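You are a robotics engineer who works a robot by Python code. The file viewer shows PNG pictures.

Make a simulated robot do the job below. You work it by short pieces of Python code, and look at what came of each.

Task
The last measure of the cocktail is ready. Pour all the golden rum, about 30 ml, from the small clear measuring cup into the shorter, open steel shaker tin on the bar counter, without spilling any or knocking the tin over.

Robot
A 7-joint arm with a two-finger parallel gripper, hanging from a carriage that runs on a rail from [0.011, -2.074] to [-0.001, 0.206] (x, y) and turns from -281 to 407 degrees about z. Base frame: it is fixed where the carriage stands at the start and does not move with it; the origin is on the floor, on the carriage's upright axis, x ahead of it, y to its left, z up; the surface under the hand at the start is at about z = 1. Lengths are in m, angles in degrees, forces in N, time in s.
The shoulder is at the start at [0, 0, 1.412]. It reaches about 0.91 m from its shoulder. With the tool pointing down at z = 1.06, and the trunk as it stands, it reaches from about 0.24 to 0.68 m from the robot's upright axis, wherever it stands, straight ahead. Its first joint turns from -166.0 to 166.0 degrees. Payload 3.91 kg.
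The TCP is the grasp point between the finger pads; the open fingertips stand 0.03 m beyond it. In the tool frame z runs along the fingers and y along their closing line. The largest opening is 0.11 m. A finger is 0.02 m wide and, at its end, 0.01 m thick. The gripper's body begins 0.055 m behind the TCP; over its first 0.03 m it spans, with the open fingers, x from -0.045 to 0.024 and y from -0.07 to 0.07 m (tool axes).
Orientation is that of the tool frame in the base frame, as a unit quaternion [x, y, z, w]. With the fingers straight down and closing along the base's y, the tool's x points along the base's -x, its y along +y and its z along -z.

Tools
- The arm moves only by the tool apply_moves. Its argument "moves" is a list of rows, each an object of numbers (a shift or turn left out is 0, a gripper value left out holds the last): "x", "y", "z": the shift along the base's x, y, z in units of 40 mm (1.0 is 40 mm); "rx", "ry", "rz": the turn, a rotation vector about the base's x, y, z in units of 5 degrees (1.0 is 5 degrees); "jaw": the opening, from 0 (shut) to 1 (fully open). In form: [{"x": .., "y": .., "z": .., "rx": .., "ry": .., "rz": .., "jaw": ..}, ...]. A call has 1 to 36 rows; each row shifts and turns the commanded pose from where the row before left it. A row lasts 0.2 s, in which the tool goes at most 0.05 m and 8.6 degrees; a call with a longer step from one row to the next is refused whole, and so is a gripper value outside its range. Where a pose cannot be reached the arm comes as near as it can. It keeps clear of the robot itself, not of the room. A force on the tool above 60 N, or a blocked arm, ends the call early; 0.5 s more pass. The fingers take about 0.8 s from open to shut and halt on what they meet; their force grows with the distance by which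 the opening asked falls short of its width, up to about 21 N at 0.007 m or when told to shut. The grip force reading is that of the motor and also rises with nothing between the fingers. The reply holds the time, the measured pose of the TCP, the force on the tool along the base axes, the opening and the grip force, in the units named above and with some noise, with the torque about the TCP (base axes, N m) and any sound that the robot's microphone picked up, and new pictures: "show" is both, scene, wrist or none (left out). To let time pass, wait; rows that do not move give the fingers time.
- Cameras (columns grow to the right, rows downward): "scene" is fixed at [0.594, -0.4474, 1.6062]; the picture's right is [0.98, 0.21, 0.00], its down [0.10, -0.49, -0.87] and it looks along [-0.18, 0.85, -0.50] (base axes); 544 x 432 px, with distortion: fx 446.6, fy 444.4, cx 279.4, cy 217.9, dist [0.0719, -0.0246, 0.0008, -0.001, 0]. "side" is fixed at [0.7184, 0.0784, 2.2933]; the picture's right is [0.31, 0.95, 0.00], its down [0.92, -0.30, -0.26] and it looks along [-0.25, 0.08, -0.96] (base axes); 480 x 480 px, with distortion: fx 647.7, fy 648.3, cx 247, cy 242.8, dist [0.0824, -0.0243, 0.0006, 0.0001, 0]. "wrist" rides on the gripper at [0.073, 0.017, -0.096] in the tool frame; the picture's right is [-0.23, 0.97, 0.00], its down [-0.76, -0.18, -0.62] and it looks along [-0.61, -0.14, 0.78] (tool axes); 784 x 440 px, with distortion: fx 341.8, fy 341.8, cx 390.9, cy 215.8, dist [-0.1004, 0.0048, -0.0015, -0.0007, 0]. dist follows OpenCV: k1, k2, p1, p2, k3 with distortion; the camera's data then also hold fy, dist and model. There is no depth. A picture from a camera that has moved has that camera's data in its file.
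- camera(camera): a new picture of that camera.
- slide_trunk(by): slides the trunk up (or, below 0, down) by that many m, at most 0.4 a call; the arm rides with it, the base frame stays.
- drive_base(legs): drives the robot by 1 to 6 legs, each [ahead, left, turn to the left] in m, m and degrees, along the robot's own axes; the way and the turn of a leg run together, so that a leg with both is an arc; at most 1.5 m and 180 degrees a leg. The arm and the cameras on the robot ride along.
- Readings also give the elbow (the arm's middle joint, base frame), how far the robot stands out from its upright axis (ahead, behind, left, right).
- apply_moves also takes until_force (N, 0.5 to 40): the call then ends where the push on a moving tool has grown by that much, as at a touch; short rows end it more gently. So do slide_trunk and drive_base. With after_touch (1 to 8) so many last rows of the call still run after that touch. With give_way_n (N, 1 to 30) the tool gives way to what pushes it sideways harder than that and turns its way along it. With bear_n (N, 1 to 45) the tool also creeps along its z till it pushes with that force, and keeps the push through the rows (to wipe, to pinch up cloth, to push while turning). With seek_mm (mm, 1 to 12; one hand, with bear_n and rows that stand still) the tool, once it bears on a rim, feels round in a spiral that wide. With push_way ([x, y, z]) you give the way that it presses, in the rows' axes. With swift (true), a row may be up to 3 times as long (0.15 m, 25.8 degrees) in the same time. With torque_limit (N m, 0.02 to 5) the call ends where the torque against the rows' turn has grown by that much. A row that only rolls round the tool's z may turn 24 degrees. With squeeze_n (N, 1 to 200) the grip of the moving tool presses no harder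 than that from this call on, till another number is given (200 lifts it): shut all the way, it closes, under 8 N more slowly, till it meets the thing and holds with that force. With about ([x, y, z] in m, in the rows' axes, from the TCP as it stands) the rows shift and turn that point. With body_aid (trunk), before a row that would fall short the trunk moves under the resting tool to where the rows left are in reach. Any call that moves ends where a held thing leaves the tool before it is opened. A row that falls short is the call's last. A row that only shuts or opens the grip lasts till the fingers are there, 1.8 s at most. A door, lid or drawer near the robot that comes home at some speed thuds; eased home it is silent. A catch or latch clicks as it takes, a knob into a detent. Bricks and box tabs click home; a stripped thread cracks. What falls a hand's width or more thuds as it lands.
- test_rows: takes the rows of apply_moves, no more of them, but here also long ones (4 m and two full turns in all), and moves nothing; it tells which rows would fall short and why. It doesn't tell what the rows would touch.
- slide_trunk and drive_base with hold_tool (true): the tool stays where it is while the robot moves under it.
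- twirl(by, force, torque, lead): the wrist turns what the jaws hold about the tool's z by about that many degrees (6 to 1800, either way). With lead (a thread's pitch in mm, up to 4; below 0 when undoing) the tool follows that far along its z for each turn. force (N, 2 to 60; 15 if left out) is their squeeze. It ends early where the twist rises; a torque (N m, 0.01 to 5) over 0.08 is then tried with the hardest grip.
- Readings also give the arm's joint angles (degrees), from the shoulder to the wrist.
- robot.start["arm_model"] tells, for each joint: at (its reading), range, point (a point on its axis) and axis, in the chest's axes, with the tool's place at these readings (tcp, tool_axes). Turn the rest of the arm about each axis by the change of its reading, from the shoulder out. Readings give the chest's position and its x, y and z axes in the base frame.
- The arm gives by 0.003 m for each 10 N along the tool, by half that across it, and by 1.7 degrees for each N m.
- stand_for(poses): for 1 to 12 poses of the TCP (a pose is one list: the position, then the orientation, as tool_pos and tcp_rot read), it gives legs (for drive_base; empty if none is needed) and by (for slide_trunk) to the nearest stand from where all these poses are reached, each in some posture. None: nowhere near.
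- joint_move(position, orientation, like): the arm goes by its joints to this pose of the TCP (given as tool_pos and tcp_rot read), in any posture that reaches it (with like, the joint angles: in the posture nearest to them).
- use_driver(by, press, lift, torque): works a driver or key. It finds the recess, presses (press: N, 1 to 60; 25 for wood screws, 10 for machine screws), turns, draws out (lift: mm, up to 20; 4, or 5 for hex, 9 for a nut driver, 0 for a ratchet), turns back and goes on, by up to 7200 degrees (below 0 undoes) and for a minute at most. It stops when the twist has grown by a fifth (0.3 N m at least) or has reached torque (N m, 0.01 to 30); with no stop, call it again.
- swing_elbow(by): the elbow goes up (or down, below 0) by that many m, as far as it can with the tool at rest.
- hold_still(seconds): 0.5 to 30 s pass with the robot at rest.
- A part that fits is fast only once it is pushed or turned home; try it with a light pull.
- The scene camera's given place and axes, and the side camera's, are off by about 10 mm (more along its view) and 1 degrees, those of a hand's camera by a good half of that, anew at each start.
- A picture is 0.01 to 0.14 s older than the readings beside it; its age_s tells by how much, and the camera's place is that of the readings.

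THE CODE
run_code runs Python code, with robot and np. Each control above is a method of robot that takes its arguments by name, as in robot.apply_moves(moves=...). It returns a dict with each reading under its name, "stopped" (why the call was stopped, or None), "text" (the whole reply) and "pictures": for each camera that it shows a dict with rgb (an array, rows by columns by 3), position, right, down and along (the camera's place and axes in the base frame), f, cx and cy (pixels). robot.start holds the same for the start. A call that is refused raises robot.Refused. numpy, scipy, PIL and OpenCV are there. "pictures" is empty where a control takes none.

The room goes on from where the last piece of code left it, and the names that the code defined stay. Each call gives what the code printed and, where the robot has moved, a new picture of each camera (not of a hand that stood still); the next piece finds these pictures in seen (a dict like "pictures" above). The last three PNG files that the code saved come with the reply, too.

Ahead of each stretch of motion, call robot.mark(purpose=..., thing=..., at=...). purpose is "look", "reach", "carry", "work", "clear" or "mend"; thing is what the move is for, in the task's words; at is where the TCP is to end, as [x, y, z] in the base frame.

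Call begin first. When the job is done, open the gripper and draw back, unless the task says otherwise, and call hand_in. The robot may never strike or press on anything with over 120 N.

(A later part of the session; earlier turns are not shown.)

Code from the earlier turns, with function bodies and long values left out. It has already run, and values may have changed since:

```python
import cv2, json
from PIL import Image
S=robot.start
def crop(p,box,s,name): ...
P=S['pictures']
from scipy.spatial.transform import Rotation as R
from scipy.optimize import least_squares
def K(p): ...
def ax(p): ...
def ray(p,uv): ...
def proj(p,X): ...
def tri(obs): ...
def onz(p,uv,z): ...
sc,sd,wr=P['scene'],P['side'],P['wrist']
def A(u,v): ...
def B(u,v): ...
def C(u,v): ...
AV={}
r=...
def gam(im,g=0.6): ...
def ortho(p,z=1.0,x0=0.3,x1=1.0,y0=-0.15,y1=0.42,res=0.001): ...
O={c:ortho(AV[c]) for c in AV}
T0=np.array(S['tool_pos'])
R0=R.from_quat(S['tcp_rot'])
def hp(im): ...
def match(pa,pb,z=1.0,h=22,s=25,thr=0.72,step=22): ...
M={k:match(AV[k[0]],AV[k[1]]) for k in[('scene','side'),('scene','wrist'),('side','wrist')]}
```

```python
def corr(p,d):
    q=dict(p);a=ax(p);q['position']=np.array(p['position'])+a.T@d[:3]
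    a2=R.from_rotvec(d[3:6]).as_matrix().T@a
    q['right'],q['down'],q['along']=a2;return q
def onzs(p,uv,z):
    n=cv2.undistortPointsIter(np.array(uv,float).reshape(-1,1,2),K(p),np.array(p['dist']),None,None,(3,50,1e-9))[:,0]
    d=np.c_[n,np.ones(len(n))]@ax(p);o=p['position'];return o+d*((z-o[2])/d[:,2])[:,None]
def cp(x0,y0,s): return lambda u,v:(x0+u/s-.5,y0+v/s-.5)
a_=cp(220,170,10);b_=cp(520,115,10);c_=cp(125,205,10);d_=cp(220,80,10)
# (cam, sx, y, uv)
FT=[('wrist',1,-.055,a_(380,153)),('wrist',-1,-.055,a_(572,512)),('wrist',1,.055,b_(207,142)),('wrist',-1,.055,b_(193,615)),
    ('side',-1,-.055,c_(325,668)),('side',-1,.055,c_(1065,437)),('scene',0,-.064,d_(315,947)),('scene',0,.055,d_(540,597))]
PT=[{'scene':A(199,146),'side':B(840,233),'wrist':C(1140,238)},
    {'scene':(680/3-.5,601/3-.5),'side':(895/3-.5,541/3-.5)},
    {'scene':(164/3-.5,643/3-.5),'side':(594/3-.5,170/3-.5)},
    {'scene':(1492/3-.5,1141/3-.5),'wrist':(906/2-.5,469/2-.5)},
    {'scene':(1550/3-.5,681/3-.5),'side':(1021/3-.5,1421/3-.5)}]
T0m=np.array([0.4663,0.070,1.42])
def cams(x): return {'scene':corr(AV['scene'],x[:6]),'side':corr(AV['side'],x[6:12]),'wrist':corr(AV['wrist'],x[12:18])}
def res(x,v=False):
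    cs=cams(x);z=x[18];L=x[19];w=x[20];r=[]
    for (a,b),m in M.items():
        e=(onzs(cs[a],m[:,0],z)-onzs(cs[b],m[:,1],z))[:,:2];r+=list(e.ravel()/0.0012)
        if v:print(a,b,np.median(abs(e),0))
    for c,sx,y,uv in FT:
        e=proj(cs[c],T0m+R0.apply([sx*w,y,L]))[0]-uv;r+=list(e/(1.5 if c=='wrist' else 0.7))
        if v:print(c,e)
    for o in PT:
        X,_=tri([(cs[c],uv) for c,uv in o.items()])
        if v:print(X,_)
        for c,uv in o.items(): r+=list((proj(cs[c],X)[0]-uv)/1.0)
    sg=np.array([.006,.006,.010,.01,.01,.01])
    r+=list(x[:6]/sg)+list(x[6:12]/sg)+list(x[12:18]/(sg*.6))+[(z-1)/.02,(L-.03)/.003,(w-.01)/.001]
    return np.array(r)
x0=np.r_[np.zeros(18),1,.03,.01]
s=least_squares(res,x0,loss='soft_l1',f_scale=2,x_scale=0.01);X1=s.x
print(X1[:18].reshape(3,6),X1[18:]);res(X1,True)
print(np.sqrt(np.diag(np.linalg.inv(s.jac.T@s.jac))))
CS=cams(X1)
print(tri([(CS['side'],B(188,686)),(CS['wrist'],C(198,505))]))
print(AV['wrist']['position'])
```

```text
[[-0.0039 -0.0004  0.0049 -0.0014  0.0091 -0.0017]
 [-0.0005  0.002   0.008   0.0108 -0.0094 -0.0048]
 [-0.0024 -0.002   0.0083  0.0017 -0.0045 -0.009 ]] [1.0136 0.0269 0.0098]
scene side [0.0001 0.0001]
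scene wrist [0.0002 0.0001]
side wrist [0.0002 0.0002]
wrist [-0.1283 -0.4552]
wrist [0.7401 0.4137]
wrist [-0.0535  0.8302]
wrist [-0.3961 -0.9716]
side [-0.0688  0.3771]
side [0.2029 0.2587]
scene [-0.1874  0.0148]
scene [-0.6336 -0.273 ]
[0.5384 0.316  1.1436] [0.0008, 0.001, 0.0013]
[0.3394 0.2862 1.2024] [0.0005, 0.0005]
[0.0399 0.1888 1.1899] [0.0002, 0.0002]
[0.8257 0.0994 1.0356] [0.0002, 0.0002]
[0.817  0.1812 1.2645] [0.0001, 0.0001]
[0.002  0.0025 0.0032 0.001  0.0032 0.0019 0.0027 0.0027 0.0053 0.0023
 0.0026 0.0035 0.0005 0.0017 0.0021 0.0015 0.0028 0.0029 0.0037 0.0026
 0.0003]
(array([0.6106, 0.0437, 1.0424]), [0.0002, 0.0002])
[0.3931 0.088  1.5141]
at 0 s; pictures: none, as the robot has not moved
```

```python
Z=X1[18]
e_=cp(325,340,14)
rim_sc=[e_(*q) for q in[(413,152),(300,172),(210,228),(135,305),(116,390),(140,480),(190,555),(270,615),(380,652),(500,668),(600,650),(700,578),(752,470),(748,380),(700,295),(600,208),(510,168)]]
rim_sd=[B(*q) for q in[(190,774),(130,755),(100,712),(250,740),(274,680),(258,625),(200,590)]]
base_sc=[e_(*q) for q in[(300,850),(360,882),(420,892),(480,880),(530,848)]]
liq_sc=[e_(*q) for q in[(200,520),(260,447),(340,413),(420,413),(510,450),(590,520),(635,590)]]
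def circ(pts):
    A_=np.c_[2*pts[:,:2],np.ones(len(pts))];s=np.linalg.lstsq(A_,(pts[:,:2]**2).sum(1),rcond=None)[0]
    return np.r_[s[:2],np.sqrt(s[2]+s[0]**2+s[1]**2)]
for z in(1.065,1.07,1.075,1.08): print(z,circ(onzs(CS['scene'],rim_sc,z)),circ(onzs(CS['side'],rim_sd,z)))
print('base',np.linalg.norm(onzs(CS['scene'],base_sc,Z)[:,:2]-[.6106,.0437],axis=1),circ(onzs(CS['scene'],base_sc,Z)))
print('liq',circ(onzs(CS['scene'],liq_sc,1.0424)))
tin_sc=[A(*q) for q in[(93,143),(120,105),(190,89),(260,105),(305,150),(275,190),(205,202),(130,187)]]
tin_sd=[B(*q) for q in[(724,230),(760,152),(840,118),(920,152),(958,235),(925,315),(840,348),(755,310)]]
tin_wr=[C(*q) for q in[(997,265),(1001,328),(1050,380),(1110,392),(1190,365),(1259,290),(1287,200),(1275,135),(1217,88),(1170,84),(1105,103),(1030,178)]]
for z in(1.138,1.143,1.148): print(z,[circ(onzs(CS[c],q,z)) for c,q in(('scene',tin_sc),('side',tin_sd),('wrist',tin_wr))])
def ring(c,r,n=60):
    t=np.linspace(0,2*np.pi,n);return np.array(c)+np.c_[r*np.cos(t),r*np.sin(t),0*t]
def over(p,box,s,curves,name,g=0.6):
    im=Image.fromarray(gam(p['rgb'],g)).crop(box);im=np.array(im.resize((im.width*s,im.height*s),Image.BICUBIC))
    for cv in curves:
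        for u,v in proj(p,cv): cv2.circle(im,(int(round((u+.5-box[0])*s)),int(round((v+.5-box[1])*s))),1,(0,255,255),-1)
    Image.fromarray(im).save(name)
cv=[ring([.6106,.0437,1.074],.0342),ring([.6106,.0437,Z],.018),ring([.5384,.316,1.143],.0415),ring([.5384,.316,Z],.029)]
over(CS['scene'],(290,200,410,420),6,cv,'a.png')
```

```text
1.065 [0.6108 0.0481 0.0345] [0.61   0.0435 0.0331]
1.07 [0.6106 0.0435 0.0342] [0.6105 0.0436 0.033 ]
1.075 [0.6104 0.0389 0.0339] [0.6109 0.0438 0.0329]
1.08 [0.6102 0.0344 0.0335] [0.6114 0.0439 0.0327]
base [0.017  0.0172 0.0173 0.0173 0.0177] [0.611  0.0441 0.0176]
liq [0.6104 0.0423 0.0237]
1.138 [array([0.5375, 0.3281, 0.0431]), array([0.5383, 0.3169, 0.0419]), array([0.5414, 0.3209, 0.0422])]
1.143 [array([0.538 , 0.3198, 0.0426]), array([0.5391, 0.3159, 0.0417]), array([0.5394, 0.3177, 0.0416])]
1.148 [array([0.5386, 0.3115, 0.0422]), array([0.5399, 0.3149, 0.0415]), array([0.5374, 0.3144, 0.0411])]
at 0 s; pictures: a.png
```

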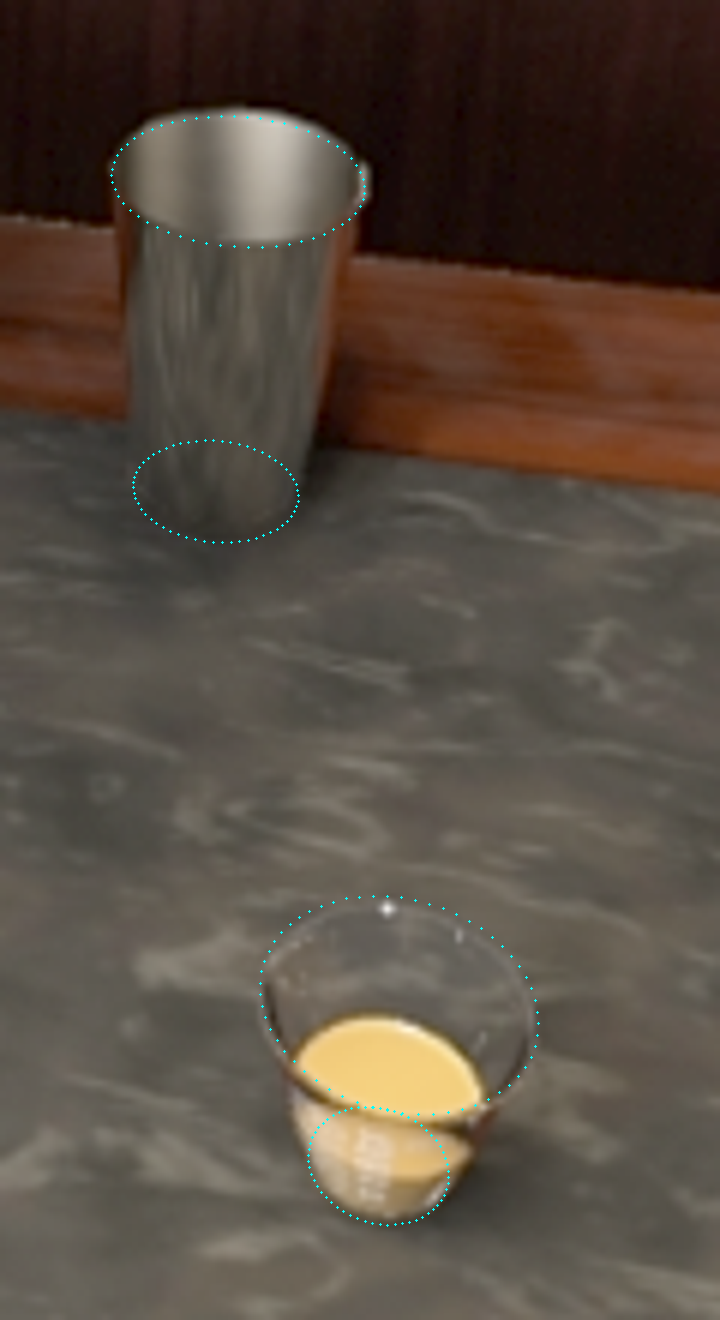

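```python
AM=S['arm_model'];CH=np.array(S['chest position'])
def fk(q,ch=CH):
    Rm=np.eye(3);t=np.zeros(3);pts=[];axs=[]
    for i in range(7):
        p=np.array(AM['point'][i]);a=np.array(AM['axis'][i]);a=a/np.linalg.norm(a)
        pts.append(Rm@p+t+ch);axs.append(Rm@a)
        Ri=R.from_rotvec(a*np.radians(q[i]-AM['at'][i])).as_matrix()
        t=t+Rm@(p-Ri@p);Rm=Rm@Ri
    return Rm@np.array(AM['tcp'])+t+ch,R.from_matrix(Rm@np.array(AM['tool_axes']).T),np.array(pts),np.array(axs)
def ori(psi,p):
    psi,p=np.radians([psi,p]);z=np.array([np.cos(p)*np.cos(psi),np.cos(p)*np.sin(psi),-np.sin(p)]);x=np.array([np.sin(p)*np.cos(psi),np.sin(p)*np.sin(psi),np.cos(p)])
    return R.from_matrix(np.c_[x,np.cross(z,x),z])
def rows(poses,start):
    out=[];p0,r0=start
    for p,r in poses:
        d=(p-p0)/.04;w=(r*r0.inv()).as_rotvec(degrees=True)/5
        out.append(dict(zip(('x','y','z','rx','ry','rz'),map(float,np.r_[d,w]))));p0,r0=p,r
    return out
CUP=np.array([.6106,.0437,Z]);H=.0565;RR=.034;RB=.0175;TIN=np.array([.539,.316,1.145])
def hv(a): a=np.radians(a);return np.array([np.cos(a),np.sin(a),0])
def plan(psg,p,psp,beta):
    Rg=ori(psg,p);Tg=CUP+[0,0,.027]-Rg.apply([0,0,.012])
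    lip_t=Rg.inv().apply(CUP+[0,0,H]+RR*hv(psg+beta)-Tg)
    L=[(Tg-Rg.apply([0,0,.08]),Rg),(Tg,Rg),(Tg+[0,0,.13],Rg)]
    for th in(0,30,55,75,95,112):
        Rt=R.from_rotvec(hv(psp+beta+90)*np.radians(th))*ori(psp,p)
        lip=TIN-.01*hv(psp+beta)+[0,0,np.interp(th,[0,55,90],[.075,.035,.018])]
        L.append((lip-Rt.apply(lip_t),Rt))
    return L
for cfg in[(-10,35,-55,0),(-10,35,-25,-35),(0,35,-10,-50),(20,35,45,45),(10,35,30,60)]:
    L=plan(*cfg)
    mid=[(T0+(L[0][0]-T0)*f,ori(180+(180+cfg[0])*f,90+(cfg[1]-90)*f**3)) for f in(.25,.5,.75)]
    r=robot.test_rows(moves=rows(mid+L,(T0,R0)));print(cfg,r)
```

```text
(-10, 35, -55, 0) {'stopped': None, 'text': 'every row is in reach', 'every row is in reach': '', 'pictures': {}}
(-10, 35, -25, -35) {'stopped': None, 'text': 'every row is in reach', 'every row is in reach': '', 'pictures': {}}
(0, 35, -10, -50) {'stopped': None, 'text': 'would fall short: row 4, 5, 6 (row 4: joint 5 at its end (1 is at the shoulder); short by 0.006 m and 4.0 degrees; another posture of the arm reaches the last pose; with body_aid the robot looks for a place from which the rows are in reach)', 'would fall short': 'row 4, 5, 6 (row 4: joint 5 at its end (1 is at the shoulder); short by 0.006 m and 4.0 degrees; another posture of the arm reaches the last pose; with body_aid the robot looks for a place from which the rows are in reach)', 'pictures': {}}
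(20, 35, 45, 45) {'stopped': None, 'text': 'every row is in reach', 'every row is in reach': '', 'pictures': {}}
(10, 35, 30, 60) {'stopped': None, 'text': 'would fall short: row 4, 5, 6 (row 4: joint 5 at its end (1 is at the shoulder); short by 0.011 m and 7.0 degrees; another posture of the arm reaches the last pose; with body_aid the robot looks for a place from which the rows are in reach)', 'would fall short': 'row 4, 5, 6 (row 4: joint 5 at its end (1 is at the shoulder); short by 0.011 m and 7.0 degrees; another posture of the arm reaches the last pose; with body_aid the robot looks for a place from which the rows are in reach)', 'pictures': {}}
at 0 s; pictures: scene, wrist, side
```

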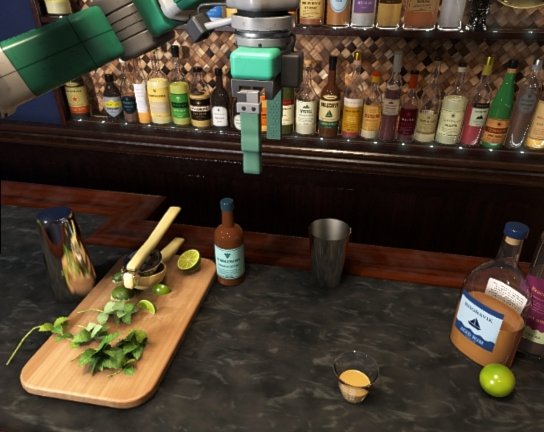

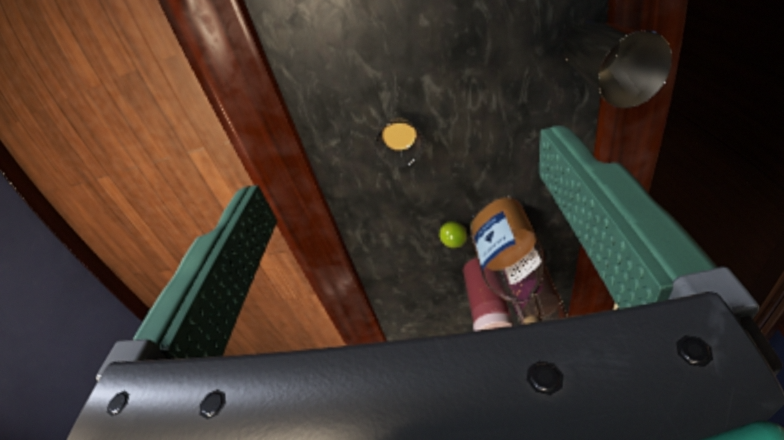

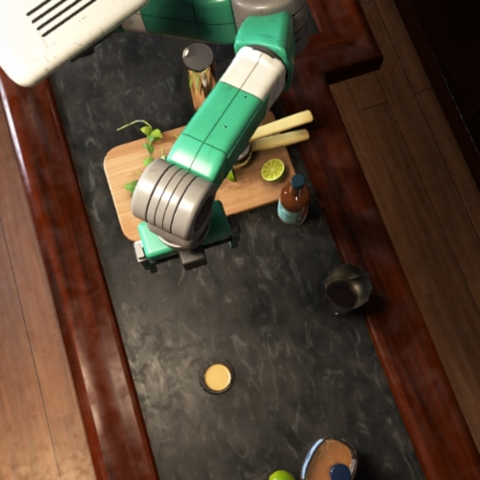

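```python
from scipy.spatial.transform import Slerp
RG=np.array(AM['range'])
print('squeezer',tri([(CS['scene'],(525/3,625/3)),(CS['side'],(935/3,345/3))]))
def ik(q,p,r,ch=CH):
    q=np.array(q,float)
    for it in range(30):
        t,rr,pts,axs=fk(q,ch);e=np.r_[p-t,(r*rr.inv()).as_rotvec()]
        if np.linalg.norm(e)<2e-4:break
        J=np.vstack([np.cross(axs,t-pts).T,axs.T])
        m=np.minimum(q-RG[:,0],RG[:,1]-q);W=np.diag(np.clip(m/20,0.05,1))
        dq=W@J.T@np.linalg.solve(J@W@J.T+1e-5*np.eye(6),e)
        q=np.clip(q+np.degrees(dq)*min(1,0.2/abs(dq).max()),RG[:,0],RG[:,1])
    return q,np.linalg.norm(e)
def dense(L,dp=.02,da=5):
    out=[]
    for (p0,r0),(p1,r1) in zip(L[:-1],L[1:]):
        w=(r1*r0.inv()).as_rotvec();n=int(max(1,np.ceil(np.linalg.norm(p1-p0)/dp),np.ceil(np.degrees(np.linalg.norm(w))/da)))
        out+=[(p0+(p1-p0)*k/n,R.from_rotvec(w*k/n)*r0) for k in range(1,n+1)]
    return out
OB={'tin':(.539,.316,.043,1.146),'bitcap':(.339,.286,.014,1.205),'bit':(.339,.286,.032,1.15),'big':(.04,.189,.045,1.19),'rum':(.817,.181,.06,1.2),'rumcap':(.817,.181,.02,1.268),'sq':(.22,.36,.02,1.14)}
def dcyl(P_,o):
    return np.hypot(np.maximum(np.hypot(P_[:,0]-o[0],P_[:,1]-o[1])-o[2],0),np.maximum(P_[:,2]-o[3],0))
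HP=np.array([[x,y,z] for x in(-.028,0,.028) for y in np.linspace(-.075,.075,7) for z in(-.055,-.08,-.11)]+[[-.05,y,z] for y in(-.02,.02) for z in(-.07,-.11)]+[[x,y,z] for x in(.055,.1) for y in(-.01,.02,.045) for z in(-.08,-.125)])
def clear(q,ch=CH):
    t,r,pts,_=fk(q,ch);f=np.linspace(0,1,10)[:,None]
    arm=np.vstack([pts[1]+f*(pts[3]-pts[1]),pts[3]+f*(pts[5]-pts[3]),pts[5]+f*(pts[6]-pts[5])])
    h=t+r.apply(HP)
    return {k:min(dcyl(arm,o).min()-.06,dcyl(h,o).min()) for k,o in OB.items()},pts[3]
def sim(L,q0,ch=CH,skip=0):
    q=np.array(q0);prev=fk(q,ch)[:2]
    for i,P_ in enumerate(L):
        cm=(9,'');em=0;dm=0
        for p,r in dense([prev,P_]):
            q2,e=ik(q,p,r,ch);dm=max(dm,abs(q2-q).max());q=q2;em=max(em,e);c,el=clear(q,ch);k=min(c,key=c.get);cm=min(cm,(round(c[k],3),k))
        prev=P_
        if i>=skip: print('  ',q.round(0),'err %.3f dq %.0f'%(em,dm),cm,el.round(2))
    return q
for cfg in[(-65,45,-60,0),(-10,35,-55,0),(20,40,45,45),(35,40,60,40),(30,45,70,35)]:
    L=plan(*cfg);print(cfg)
    mid=[(T0+(L[0][0]-T0)*f,ori(180+(180+cfg[0])*f,90+(cfg[1]-90)*f**3)) for f in(.25,.5,.75)]
    sim(mid+L,S['joint angles'],skip=2)
```

```text
squeezer (array([0.1898, 0.3721, 1.1201]), [0.001, 0.001])
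(-65, 45, -60, 0)
   [-56.  83.  87.  81.  80.  85.  69.] err 0.000 dq 3 (np.float64(0.112), 'bitcap') [0.23 0.27 1.37]
   [-64.  65.  84.  77.  77.  65.  62.] err 0.000 dq 3 (np.float64(-0.004), 'bitcap') [0.18 0.27 1.27]
   [-56.  61.  85.  71.  80.  59.  63.] err 0.000 dq 2 (np.float64(-0.01), 'bitcap') [0.21 0.24 1.24]
   [-58.  71.  81.  81.  77.  65.  51.] err 0.000 dq 2 (np.float64(0.001), 'bitcap') [0.21 0.27 1.3 ]
   [-73.  76.  74.  53.  67.  88.  82.] err 0.000 dq 4 (np.float64(0.049), 'bitcap') [0.14 0.32 1.33]
   [-72.  86.  85.  63.  82.  87.  68.] err 0.000 dq 3 (np.float64(0.103), 'tin') [0.15 0.32 1.39]
   [-65.  93.  96.  67.  94.  91.  58.] err 0.000 dq 2 (np.float64(0.106), 'tin') [0.19 0.31 1.43]
   [-56.  96. 105.  66. 102.  98.  51.] err 0.000 dq 2 (np.float64(0.09), 'tin') [0.23 0.27 1.44]
   [-46.  97. 115.  61. 108. 106.  48.] err 0.000 dq 3 (np.float64(0.066), 'tin') [0.27 0.23 1.44]
   [-36.  95. 126.  54. 112. 112.  48.] err 0.000 dq 3 (np.float64(0.057), 'tin') [0.31 0.19 1.42]
(-10, 35, -55, 0)
   [-66.  83.  91. 105.  91.  68.  15.] err 0.000 dq 4 (np.float64(0.108), 'bitcap') [0.18 0.31 1.37]
   [-82.  51. 101. 117. 157.  50. -34.] err 0.000 dq 7 (np.float64(-0.042), 'big') [0.07 0.26 1.18]
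   [-69.  48.  96. 100. 159.  43. -33.] err 0.000 dq 4 (np.float64(-0.043), 'big') [0.13 0.23 1.17]
   [-67.  59.  87. 111. 148.  56. -36.] err 0.000 dq 2 (np.float64(-0.021), 'big') [0.16 0.27 1.23]
   [-78.  73.  76.  56.  57.  82.  82.] err 0.000 dq 11 (np.float64(0.032), 'big') [0.11 0.33 1.32]
   [-76.  86.  88.  65.  72.  80.  68.] err 0.000 dq 3 (np.float64(0.095), 'bitcap') [0.12 0.33 1.39]
   [-68.  95.  98.  68.  83.  85.  56.] err 0.000 dq 3 (np.float64(0.1), 'bitcap') [0.17 0.32 1.43]
   [-59.  99. 106.  66.  91.  92.  49.] err 0.000 dq 2 (np.float64(0.103), 'tin') [0.21 0.28 1.46]
   [-48.  99. 116.  61.  97. 101.  46.] err 0.000 dq 3 (np.float64(0.082), 'tin') [0.26 0.24 1.45]
   [-37.  97. 125.  52. 102. 108.  47.] err 0.000 dq 3 (np.float64(0.069), 'tin') [0.3  0.19 1.44]
(20, 40, 45, 45)
   [-62.  88.  95. 109. 100.  66. -19.] err 0.000 dq 6 (np.float64(0.135), 'bitcap') [0.2 0.3 1.4]
   [-55.  73. 109. 116. 164.  80. -93.] err 0.000 dq 8 (np.float64(0.072), 'bitcap') [0.22 0.26 1.3 ]
   [-50.  74. 112. 100. 164.  68. -95.] err 0.000 dq 3 (np.float64(0.061), 'bitcap') [0.24 0.24 1.3 ]
   [-54.  74.  94. 110. 155.  81. -80.] err 0.000 dq 3 (np.float64(0.062), 'bitcap') [0.23 0.25 1.31]
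   [-76.  75.  92. 112. 154.  85. -81.] err 0.000 dq 2 (np.float64(0.075), 'bitcap') [0.12 0.32 1.32]
   [-79.  68.  79. 106. 129.  78. -75.] err 0.000 dq 4 (np.float64(0.066), 'big') [0.1  0.32 1.29]
   [-80.  63.  70.  96. 107.  76. -69.] err 0.000 dq 4 (np.float64(0.043), 'big') [0.09 0.31 1.26]
   [-78.  60.  63.  85.  91.  78. -63.] err 0.000 dq 3 (np.float64(0.028), 'big') [0.1  0.3  1.25]
   [-75.  57.  57.  72.  76.  82. -60.] err 0.000 dq 4 (np.float64(0.02), 'big') [0.11 0.29 1.24]
   [-71.  56.  51.  60.  65.  87. -58.] err 0.000 dq 3 (np.float64(0.02), 'big') [0.13 0.28 1.23]
(35, 40, 60, 40)
   [-59.  90.  96. 110. 104.  66. -35.] err 0.000 dq 6 (np.float64(0.146), 'bitcap') [0.22 0.29 1.41]
   [ -44.   76.  108.  109.  157.   93. -108.] err 0.000 dq 7 (np.float64(0.079), 'bitcap') [0.27 0.21 1.31]
   [ -42.   74.  111.   95.  159.   80. -107.] err 0.000 dq 3 (np.float64(0.074), 'bitcap') [0.27 0.2  1.3 ]
   [-46.  81.  99. 105. 150.  90. -98.] err 0.000 dq 2 (np.float64(0.076), 'bitcap') [0.27 0.23 1.35]
   [-67.  83.  97. 105. 148.  93. -99.] err 0.000 dq 2 (np.float64(0.089), 'tin') [0.17 0.31 1.37]
   [-75.  76.  84. 103. 129.  82. -95.] err 0.000 dq 3 (np.float64(0.091), 'bitcap') [0.13 0.32 1.33]
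   [-79.  68.  75.  97. 111.  75. -87.] err 0.000 dq 3 (np.float64(0.07), 'big') [0.1  0.32 1.29]
   [-80.  63.  68.  89.  96.  73. -80.] err 0.000 dq 4 (np.float64(0.042), 'big') [0.09 0.31 1.26]
   [-78.  57.  61.  78.  81.  75. -73.] err 0.000 dq 3 (np.float64(0.018), 'big') [0.1  0.3  1.24]
   [-76.  54.  55.  69.  68.  78. -69.] err 0.000 dq 3 (np.float64(0.006), 'big') [0.11 0.28 1.22]
(30, 45, 70, 35)
   [-59.  91.  96. 108. 100.  68. -29.] err 0.000 dq 6 (np.float64(0.149), 'bitcap') [0.22 0.28 1.41]
   [ -48.   77.  106.  110.  153.   87. -101.] err 0.000 dq 7 (np.float64(0.084), 'bitcap') [0.26 0.23 1.32]
   [-45.  74. 109.  96. 155.  75. -99.] err 0.000 dq 3 (np.float64(0.069), 'bitcap') [0.26 0.22 1.3 ]
   [-48.  83.  98. 105. 144.  84. -93.] err 0.000 dq 2 (np.float64(0.073), 'bitcap') [0.26 0.24 1.36]
   [ -63.   84.   95.   97.  140.   98. -104.] err 0.000 dq 2 (np.float64(0.094), 'tin') [0.2  0.3  1.37]
   [-71.  76.  81.  97. 125.  87. -99.] err 0.000 dq 3 (np.float64(0.095), 'bitcap') [0.15 0.32 1.33]
   [-75.  68.  72.  92. 109.  79. -92.] err 0.000 dq 3 (np.float64(0.072), 'big') [0.12 0.31 1.29]
   [-77.  62.  65.  85.  95.  77. -84.] err 0.000 dq 4 (np.float64(0.043), 'big') [0.11 0.31 1.26]
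   [-76.  57.  57.  75.  81.  78. -77.] err 0.000 dq 3 (np.float64(0.017), 'big') [0.11 0.29 1.23]
   [-73.  53.  51.  66.  69.  81. -72.] err 0.000 dq 3 (np.float64(0.005), 'big') [0.12 0.28 1.22]
at 0 s; pictures: none, as the robot has not moved
```

```python
# liquid kept against tilt
g=np.mgrid[-.034:.034:.0005,-.034:.034:.0005,.004:H:.0005].reshape(3,-1).T
g=g[np.hypot(g[:,0],g[:,1])<RB-.002+(RR-RB)*g[:,2]/H]
print('fill ml',(g[:,2]<.0285).sum()*.125e-3)
for th in range(30,85,5):
    t=np.radians(th);print(th,round(((-(g[:,0]-.032)*np.sin(t)+(g[:,2]-H)*np.cos(t))<0).sum()*.125e-3,1),end='; ')
print()
GRIP=np.array([.003,0,.004])  # rim centre in the tool frame
def plan(psg,p,psp):
    Rg=ori(psg,p);Tg=CUP+[0,0,H]-Rg.apply(GRIP)
    lip_t=Rg.inv().apply(CUP+[0,0,H]+RR*hv(psg)-Tg)
    cup_t=Rg.inv().apply(np.vstack([ring(CUP+[0,0,h],RB+(RR-RB)*h/H) for h in np.linspace(0,H,20)])-Tg)
    fing=np.array([[x,y,z] for x in(-.01,.01) for y in(-.046,-.034,.034,.046) for z in np.linspace(-.05,.028,10)])
    L=[(Tg-Rg.apply([0,0,.035])+[0,0,.05],Rg),(Tg,Rg),(Tg+[0,0,.13],Rg)];cl=[]
    for th in(0,20,40,55,75,95,110):
        Rt=ori(psp,p+th)
        lip=TIN-.006*hv(psp)+[0,0,np.interp(th,[0,20,40,55,75,90],[.08,.06,.04,.027,.016,.014])]
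        T=lip-Rt.apply(lip_t);L.append((T,Rt))
        cl.append([round(float(np.linalg.norm((T+Rt.apply(o))[:,None]-ring(TIN,.042,120)[None],axis=2).min()),3) for o in(cup_t,fing)])
    return L,cl
def ik_j3(p,r,j3,q0):
    def f(q):
        t,rr,_,_=fk(q);return np.r_[(t-p)*1000,(rr*r.inv()).as_rotvec()*200,q[2]-j3]
    return least_squares(f,q0,bounds=(RG[:,0],RG[:,1])).x
for cfg in[(-55,40,-55),(-45,40,-55)]:
  L,cl=plan(*cfg);print(cfg,cl)
  for j3 in(115,130):
    q=ik_j3(*L[0],j3,[-45,85,120,70,80,60,60]);print(' j3',j3)
    qs=np.linspace(S['joint angles'],q,20);print(' way',min(min(clear(x)[0].values()) for x in qs))
    sim(L,q)
```

```text
fill ml 31.652625
30 54.1; 35 46.6; 40 39.1; 45 31.4; 50 23.2; 55 15.9; 60 9.7; 65 4.8; 70 1.3; 75 0.0; 80 0.0; 
(-55, 40, -55) [[0.024, 0.055], [0.013, 0.045], [0.013, 0.038], [0.014, 0.03], [0.017, 0.024], [0.026, 0.026], [0.029, 0.028]]
 j3 115
 way 0.07608878659965512
   [-61.  93. 115.  88.  34.  30.  68.] err 0.000 dq 0 (np.float64(0.076), 'bitcap') [0.2  0.3  1.42]
   [-56.  85. 117.  80.  36.  27.  72.] err 0.000 dq 2 (np.float64(0.036), 'bitcap') [0.23 0.27 1.36]
   [-59. 100. 113.  89.  32.  30.  63.] err 0.000 dq 2 (np.float64(0.048), 'bitcap') [0.21 0.28 1.46]
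   [-77.  93. 106.  60.  28.  70.  89.] err 0.000 dq 4 (np.float64(0.073), 'tin') [0.11 0.34 1.42]
   [-73. 103. 114.  65.  37.  66.  79.] err 0.000 dq 3 (np.float64(0.1), 'bitcap') [0.14 0.32 1.48]
   [-64. 110. 124.  68.  46.  65.  68.] err 0.000 dq 2 (np.float64(0.104), 'bitcap') [0.18 0.29 1.52]
   [-56. 113. 131.  68.  54.  68.  59.] err 0.000 dq 2 (np.float64(0.109), 'bitcap') [0.21 0.26 1.53]
   [-44. 112. 139.  64.  65.  77.  50.] err 0.000 dq 3 (np.float64(0.091), 'tin') [0.26 0.22 1.52]
   [-34. 106. 144.  55.  76.  91.  46.] err 0.000 dq 3 (np.float64(0.072), 'tin') [0.3  0.18 1.48]
   [-27.  99. 145.  45.  86. 102.  47.] err 0.000 dq 3 (np.float64(0.059), 'tin') [0.33 0.14 1.44]
 j3 130
 way 0.08390645826619911
   [-54. 104. 130.  88.  -5.  26.  96.] err 0.000 dq 0 (np.float64(0.084), 'tin') [0.23 0.27 1.48]
   [-49.  94. 131.  80.  -3.  24.  99.] err 0.000 dq 3 (np.float64(0.053), 'tin') [0.25 0.25 1.41]
   [-52. 111. 129.  89.  -7.  27.  91.] err 0.000 dq 2 (np.float64(0.063), 'tin') [0.23 0.25 1.52]
   [-71. 105. 131.  60.  -2.  67. 104.] err 0.000 dq 4 (np.float64(0.073), 'tin') [0.14 0.32 1.48]
   [-64. 114. 139.  65.   9.  60.  93.] err 0.000 dq 3 (np.float64(0.1), 'bitcap') [0.17 0.29 1.53]
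   [-56. 118. 144.  68.  25.  58.  78.] err 0.000 dq 4 (np.float64(0.104), 'bitcap') [0.2  0.26 1.55]
   [-49. 118. 146.  68.  40.  62.  65.] err 0.000 dq 4 (np.float64(0.109), 'bitcap') [0.23 0.23 1.55]
   [-40. 114. 147.  64.  58.  74.  52.] err 0.000 dq 5 (np.float64(0.091), 'tin') [0.27 0.2  1.53]
   [-32. 107. 147.  55.  73.  90.  46.] err 0.000 dq 3 (np.float64(0.072), 'tin') [0.31 0.17 1.49]
   [-26.  99. 147.  45.  84. 101.  47.] err 0.000 dq 3 (np.float64(0.059), 'tin') [0.33 0.14 1.44]
(-45, 40, -55) [[0.024, 0.055], [0.013, 0.045], [0.013, 0.038], [0.014, 0.03], [0.017, 0.024], [0.026, 0.026], [0.029, 0.028]]
 j3 115
 way 0.07482771403981858
   [-64.  94. 115.  95.  52.  19.  44.] err 0.000 dq 0 (np.float64(0.075), 'bitcap') [0.19 0.3  1.42]
   [-58.  85. 117.  87.  55.  17.  47.] err 0.000 dq 2 (np.float64(0.035), 'bitcap') [0.22 0.28 1.36]
   [-61. 100. 112.  96.  50.  21.  39.] err 0.000 dq 3 (np.float64(0.047), 'bitcap') [0.2  0.29 1.46]
   [-78.  88.  96.  60.  39.  73.  84.] err 0.000 dq 4 (np.float64(0.073), 'tin') [0.11 0.34 1.39]
   [-75.  97. 104.  65.  49.  70.  74.] err 0.000 dq 3 (np.float64(0.1), 'bitcap') [0.13 0.33 1.45]
   [-67. 105. 113.  68.  58.  70.  63.] err 0.000 dq 2 (np.float64(0.104), 'bitcap') [0.17 0.31 1.49]
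   [-60. 108. 120.  68.  65.  74.  56.] err 0.000 dq 2 (np.float64(0.109), 'bitcap') [0.2  0.28 1.5 ]
   [-48. 109. 130.  64.  73.  82.  48.] err 0.000 dq 3 (np.float64(0.091), 'tin') [0.25 0.24 1.5 ]
   [-36. 104. 137.  55.  81.  94.  45.] err 0.000 dq 3 (np.float64(0.072), 'tin') [0.3  0.19 1.47]
   [-28.  98. 142.  45.  89. 103.  47.] err 0.000 dq 3 (np.float64(0.059), 'tin') [0.33 0.15 1.43]
 j3 130
 way 0.09669401971685573
   [-56. 106. 130.  95. -10.  13.  95.] err 0.000 dq 0 (np.float64(0.097), 'tin') [0.22 0.27 1.49]
   [-51.  96. 131.  87.  -8.  12.  98.] err 0.000 dq 3 (np.float64(0.065), 'bitcap') [0.25 0.26 1.42]
   [-52. 114. 130.  96. -13.  15.  90.] err 0.000 dq 3 (np.float64(0.077), 'bitcap') [0.23 0.25 1.53]
   [-70. 106. 133.  60.  -4.  67. 105.] err 0.000 dq 4 (np.float64(0.073), 'tin') [0.15 0.32 1.49]
   [-64. 114. 140.  65.   7.  60.  94.] err 0.000 dq 3 (np.float64(0.1), 'bitcap') [0.17 0.29 1.53]
   [-55. 118. 145.  68.  24.  58.  78.] err 0.000 dq 4 (np.float64(0.104), 'bitcap') [0.2  0.26 1.55]
   [-49. 118. 146.  68.  39.  62.  65.] err 0.000 dq 4 (np.float64(0.109), 'bitcap') [0.23 0.23 1.55]
   [-40. 114. 147.  64.  58.  74.  52.] err 0.000 dq 5 (np.float64(0.091), 'tin') [0.27 0.2  1.53]
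   [-32. 107. 147.  55.  73.  90.  46.] err 0.000 dq 3 (np.float64(0.072), 'tin') [0.31 0.17 1.49]
   [-26.  99. 147.  45.  84. 101.  47.] err 0.000 dq 3 (np.float64(0.059), 'tin') [0.33 0.14 1.44]
at 0 s; pictures: none, as the robot has not moved
```

```python
PSI,PIT=-55,40
Rg=ori(PSI,PIT);Tg=CUP+[0,0,H]-Rg.apply(GRIP)
Tpre=Tg-Rg.apply([0,0,.04])+[0,0,.05]
q=ik_j3(Tpre,Rg,127,[-54,104,127,88,0,26,96]);print(q,Tpre,Tg)
print(np.array([fk(x)[0] for x in np.linspace(S['joint angles'],q,6)]))
robot.mark(purpose='reach',thing='small clear measuring cup',at=Tg.tolist())
r1=robot.joint_move(position=Tpre.tolist(),orientation=Rg.as_quat().tolist(),like=q.tolist())
print(r1['text'])
```

```text
[-56.3297 102.786  127.      88.2069   2.8495  26.2852  90.5583] [0.5902 0.0729 1.1461] [0.6077 0.0478 1.0704]
[[ 0.4667  0.0702  1.4197]
 [ 0.4774  0.0251  1.3589]
 [ 0.4937 -0.007   1.3103]
 [ 0.5229 -0.0156  1.2647]
 [ 0.5603  0.0092  1.2113]
 [ 0.5902  0.0729  1.1461]]
time_s: 2.2
tool_pos: [0.5901, 0.0727, 1.1475]
tcp_rot: [0.803, -0.418, 0.376, 0.197]
wrist_force: [-1.5, -0.3, 0.6]
moment: [0.02, 0.01, -0.01]
opening: 0.1102
finger_force: 0.1
joint angles: [-56.9, 101.9, 125.7, 88.0, 5.9, 26.5, 88.3]
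elbow: [0.2188, 0.28, 1.4612]
trunk travel left (down, up): [-0.414, 0.166]
robot x, y, heading: [-0.0033, 0.0025, -0.1]
stands out: [0.66, 0.098, 0.358, 0.098]
chest position: [0.0007, -0.0, 1.4116]
chest axes: [[1.0, 0.0, 0.0], [0.0, 1.0, 0.0], [0.0, 0.0, 1.0]]
at 2 s; pictures: scene, wrist, side
```

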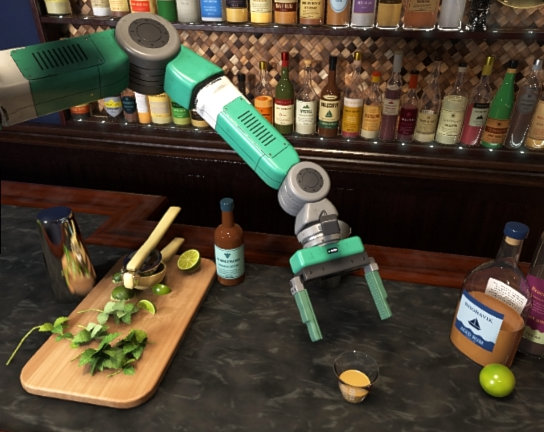

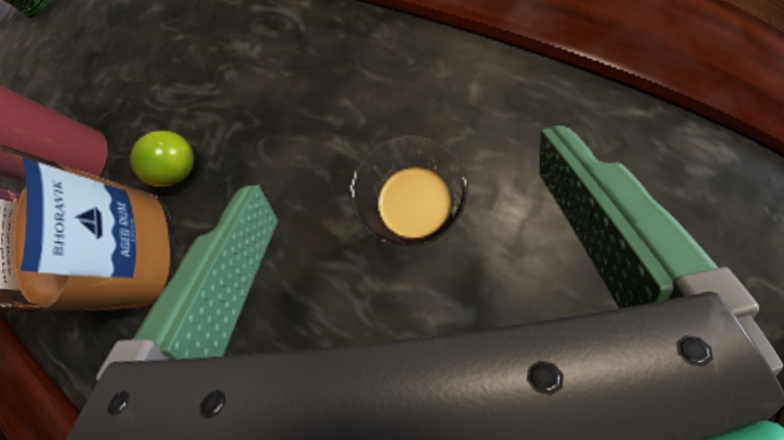

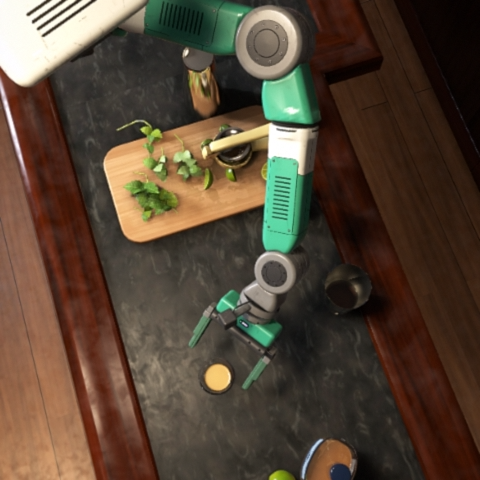

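```python
def avg(c,n=4):
    ps=[robot.camera(camera=c)['pictures'][c] for i in range(n)]
    p=dict(ps[-1]);p['rgb']=np.mean([x['rgb'].astype(float) for x in ps],0).round().astype(np.uint8);return p
V2={c:avg(c) for c in AV}
print(V2['wrist']['position'],seen['wrist']['position'])
w2=corr(V2['wrist'],X1[12:18])
T1=np.array(r1['tool_pos']);R1=R.from_quat(r1['tcp_rot'])
cv=[ring(CUP+[0,0,H],RR),ring(CUP+[0,0,.0285],.0237)]
over(w2,(330,115,490,265),6,cv,'a.png')
tips=T1+R1.apply([[sx*.01,y,.027] for sx in(-1,1) for y in(-.055,.055,-.065,.065)])
over(CS['scene'],(285,260,405,360),9,[tips],'b.png')
over(CS['side'],(180,300,280,400),9,[tips],'c.png')
```

```text
[0.5616 0.0857 1.2633] [0.5616 0.0857 1.2633]
at 2 s; pictures: a.png, b.png, c.png
```

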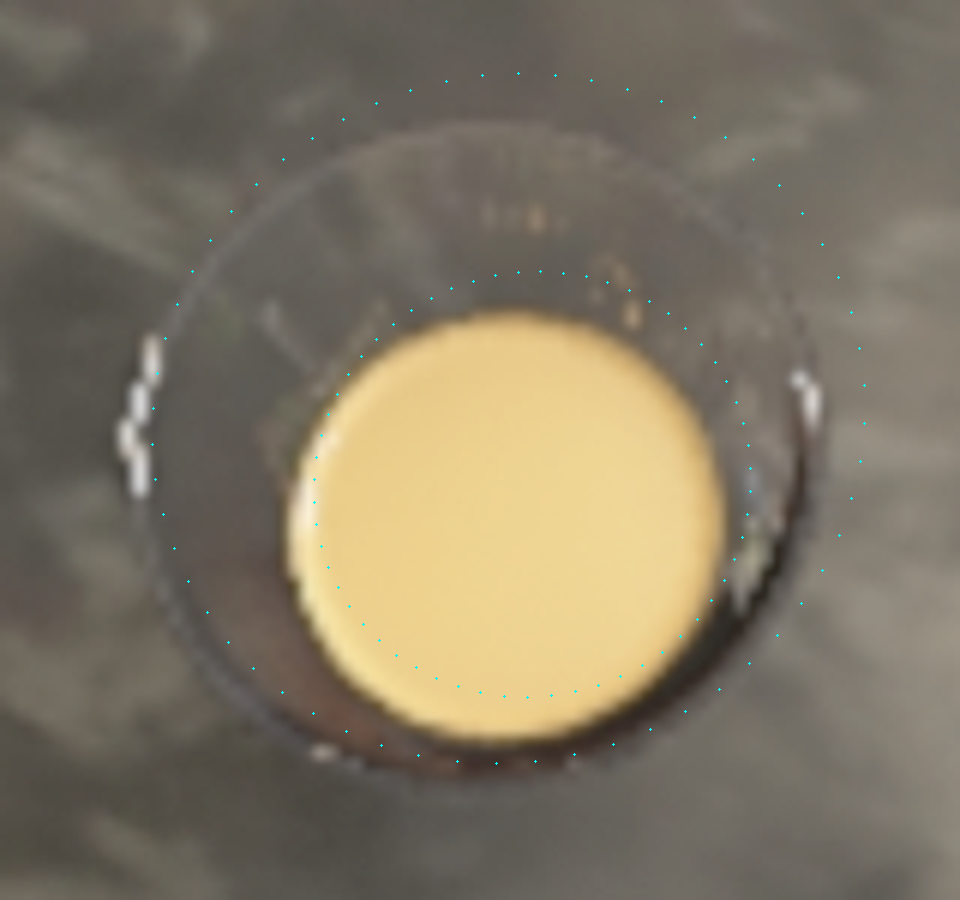

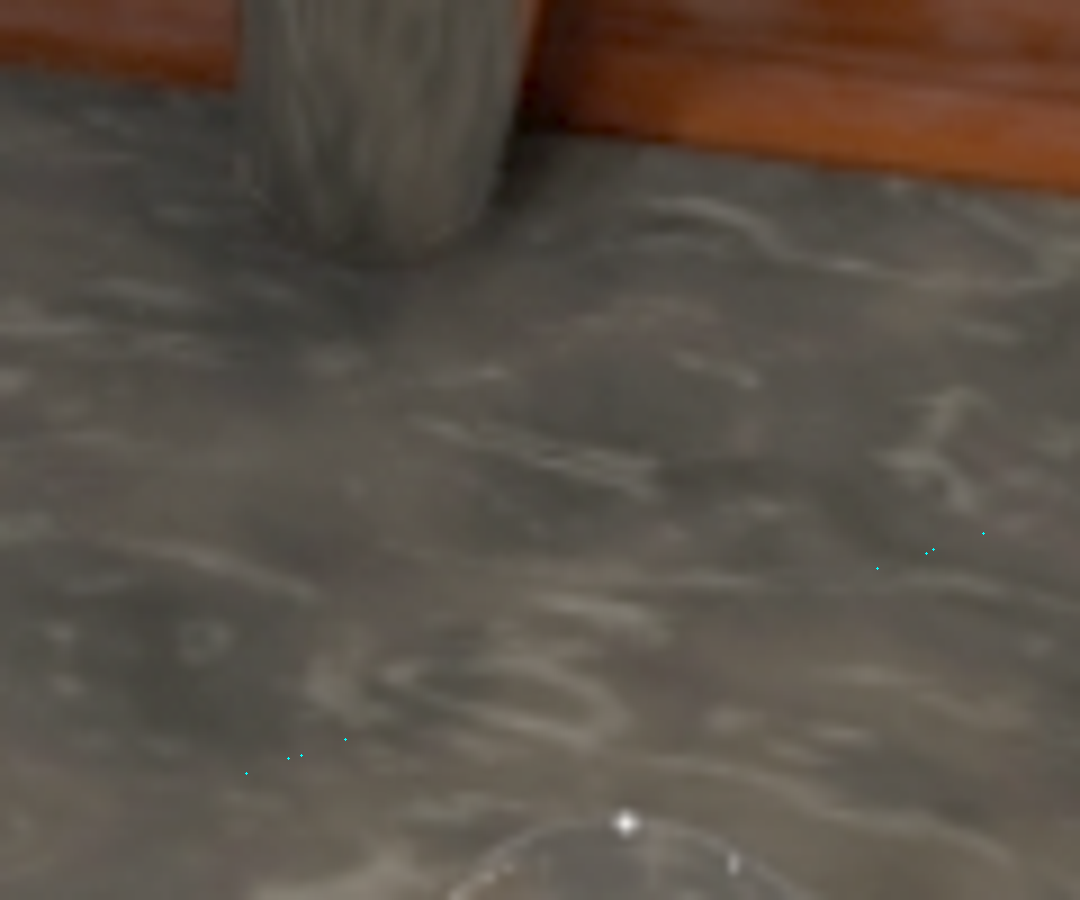

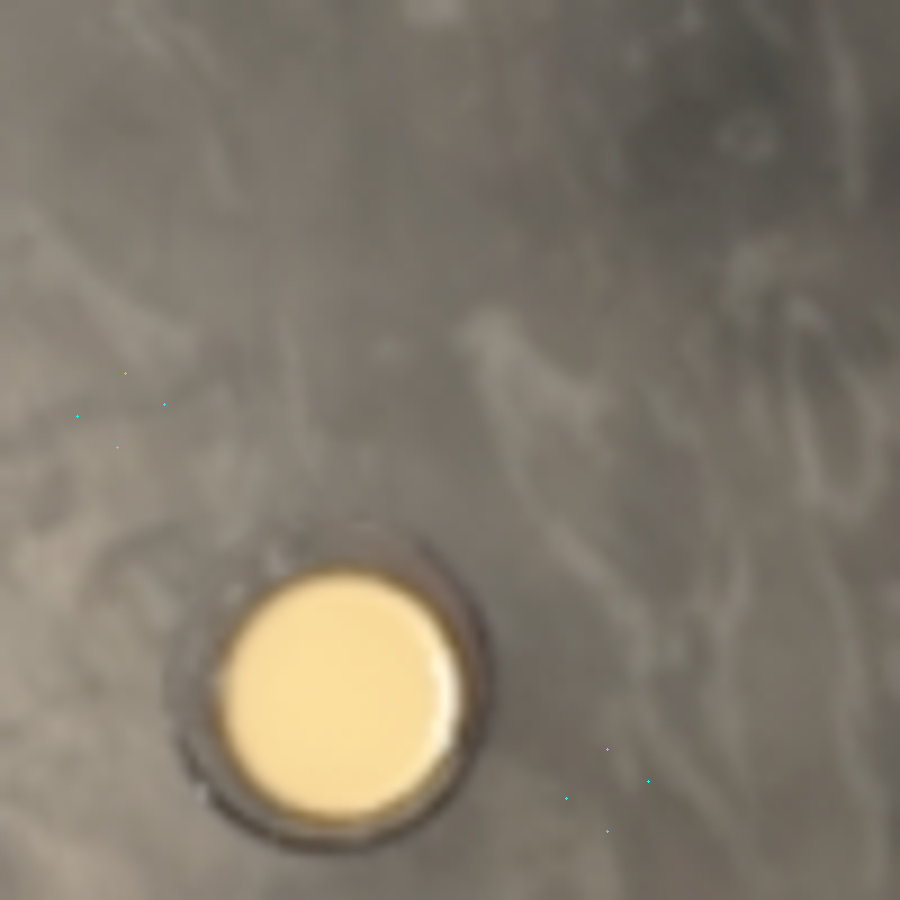

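```python
AV['w2']=V2['wrist']
M[('scene','w2')]=match(CS['scene'],w2,Z,h=16,step=14,thr=.7);M[('side','w2')]=match(CS['side'],w2,Z,h=16,step=14,thr=.7);M[('wrist','w2')]=match(CS['wrist'],w2,Z,h=16,step=14,thr=.7)
print({k:len(v) for k,v in M.items()})
f_=cp(330,115,6)
PT.append({'side':B(188,686),'wrist':C(198,505),'w2':f_(506,528)})
def cams(x): return {'scene':corr(AV['scene'],x[:6]),'side':corr(AV['side'],x[6:12]),'wrist':corr(AV['wrist'],x[12:18]+x[21:27]),'w2':corr(AV['w2'],x[12:18]+x[27:33])}
def res2(x): return np.r_[res(x),x[21:33]/np.tile([.0003]*3+[.001]*3,2)]
s=least_squares(res2,np.r_[X1,np.zeros(12)],loss='soft_l1',f_scale=2,x_scale=0.01);X2=s.x
print(X2[:18].reshape(3,6),X2[18:]);res(X2,True)
CS=cams(X2);Z=X2[18]
rim_w2=[f_(*q) for q in[(490,117),(350,150),(235,228),(148,340),(122,440),(150,570),(215,690),(320,760),(460,792),(600,770),(720,695),(800,575),(826,440),(790,300),(700,200),(600,138)]]
for z in(1.062,1.066,1.07,1.074): print(z,circ(onzs(CS['scene'],rim_sc,z)),circ(onzs(CS['side'],rim_sd,z)),circ(onzs(CS['w2'],rim_w2,z)))
for z in(1.138,1.143,1.148): print(z,[circ(onzs(CS[c],q,z)) for c,q in(('scene',tin_sc),('side',tin_sd),('wrist',tin_wr))])
over(corr(V2['scene'],X2[:6]),(285,260,405,360),9,[tips],'b.png')
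over(corr(V2['side'],X2[6:12]),(180,300,280,400),9,[tips],'c.png')
```

```text
{('scene', 'side'): 215, ('scene', 'wrist'): 129, ('side', 'wrist'): 140, ('scene', 'w2'): 58, ('side', 'w2'): 132, ('wrist', 'w2'): 323}
[[-0.0049  0.0045 -0.0028 -0.0011  0.0118 -0.0002]
 [-0.002   0.0025 -0.0054  0.0103 -0.0057 -0.0025]
 [-0.001  -0.0034  0.0089  0.0045 -0.005  -0.0084]] [ 1.0019  0.0299  0.0099 -0.0004  0.      0.0003 -0.0009 -0.0003  0.0014
  0.0004 -0.0001 -0.0003  0.0011  0.0002 -0.0018]
scene side [0.0001 0.0001]
scene wrist [0.0002 0.0001]
side wrist [0.0002 0.0002]
scene w2 [0.0003 0.0002]
side w2 [0.0004 0.0002]
wrist w2 [0.0003 0.0002]
wrist [-1.0155 -0.5983]
wrist [-0.0024  0.3382]
wrist [-4.1858  0.4609]
wrist [-4.0422 -1.2342]
side [0.3315 0.1684]
side [-0.7086  0.2685]
scene [-0.1987 -1.1009]
scene [-1.233  -0.6831]
[0.5407 0.3216 1.1348] [0.0007, 0.001, 0.0012]
[0.3379 0.2915 1.1947] [0.0004, 0.0004]
[0.0326 0.1932 1.182 ] [0.0002, 0.0002]
[0.833  0.1003 1.0242] [0.0002, 0.0002]
[0.8241 0.1828 1.258 ] [0.0002, 0.0002]
[0.6131 0.0442 1.0309] [0.0006, 0.0007, 0.0011]
1.062 [0.6134 0.0414 0.0347] [0.6135 0.0439 0.0335] [0.613  0.0441 0.0346]
1.066 [0.6133 0.0378 0.0344] [0.6139 0.044  0.0334] [0.612  0.0449 0.0339]
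1.07 [0.6131 0.0341 0.0342] [0.6142 0.0441 0.0333] [0.611  0.0457 0.0332]
1.074 [0.6129 0.0305 0.0339] [0.6146 0.0442 0.0332] [0.61   0.0465 0.0325]
1.138 [array([0.5409, 0.3189, 0.0431]), array([0.542 , 0.3206, 0.0424]), array([0.5404, 0.321 , 0.042 ])]
1.143 [array([0.5414, 0.3106, 0.0426]), array([0.5427, 0.3195, 0.0422]), array([0.5384, 0.3178, 0.0414])]
1.148 [array([0.5419, 0.3023, 0.0422]), array([0.5435, 0.3185, 0.042 ]), array([0.5364, 0.3146, 0.0409])]
at 2 s; pictures: b.png, c.png
```

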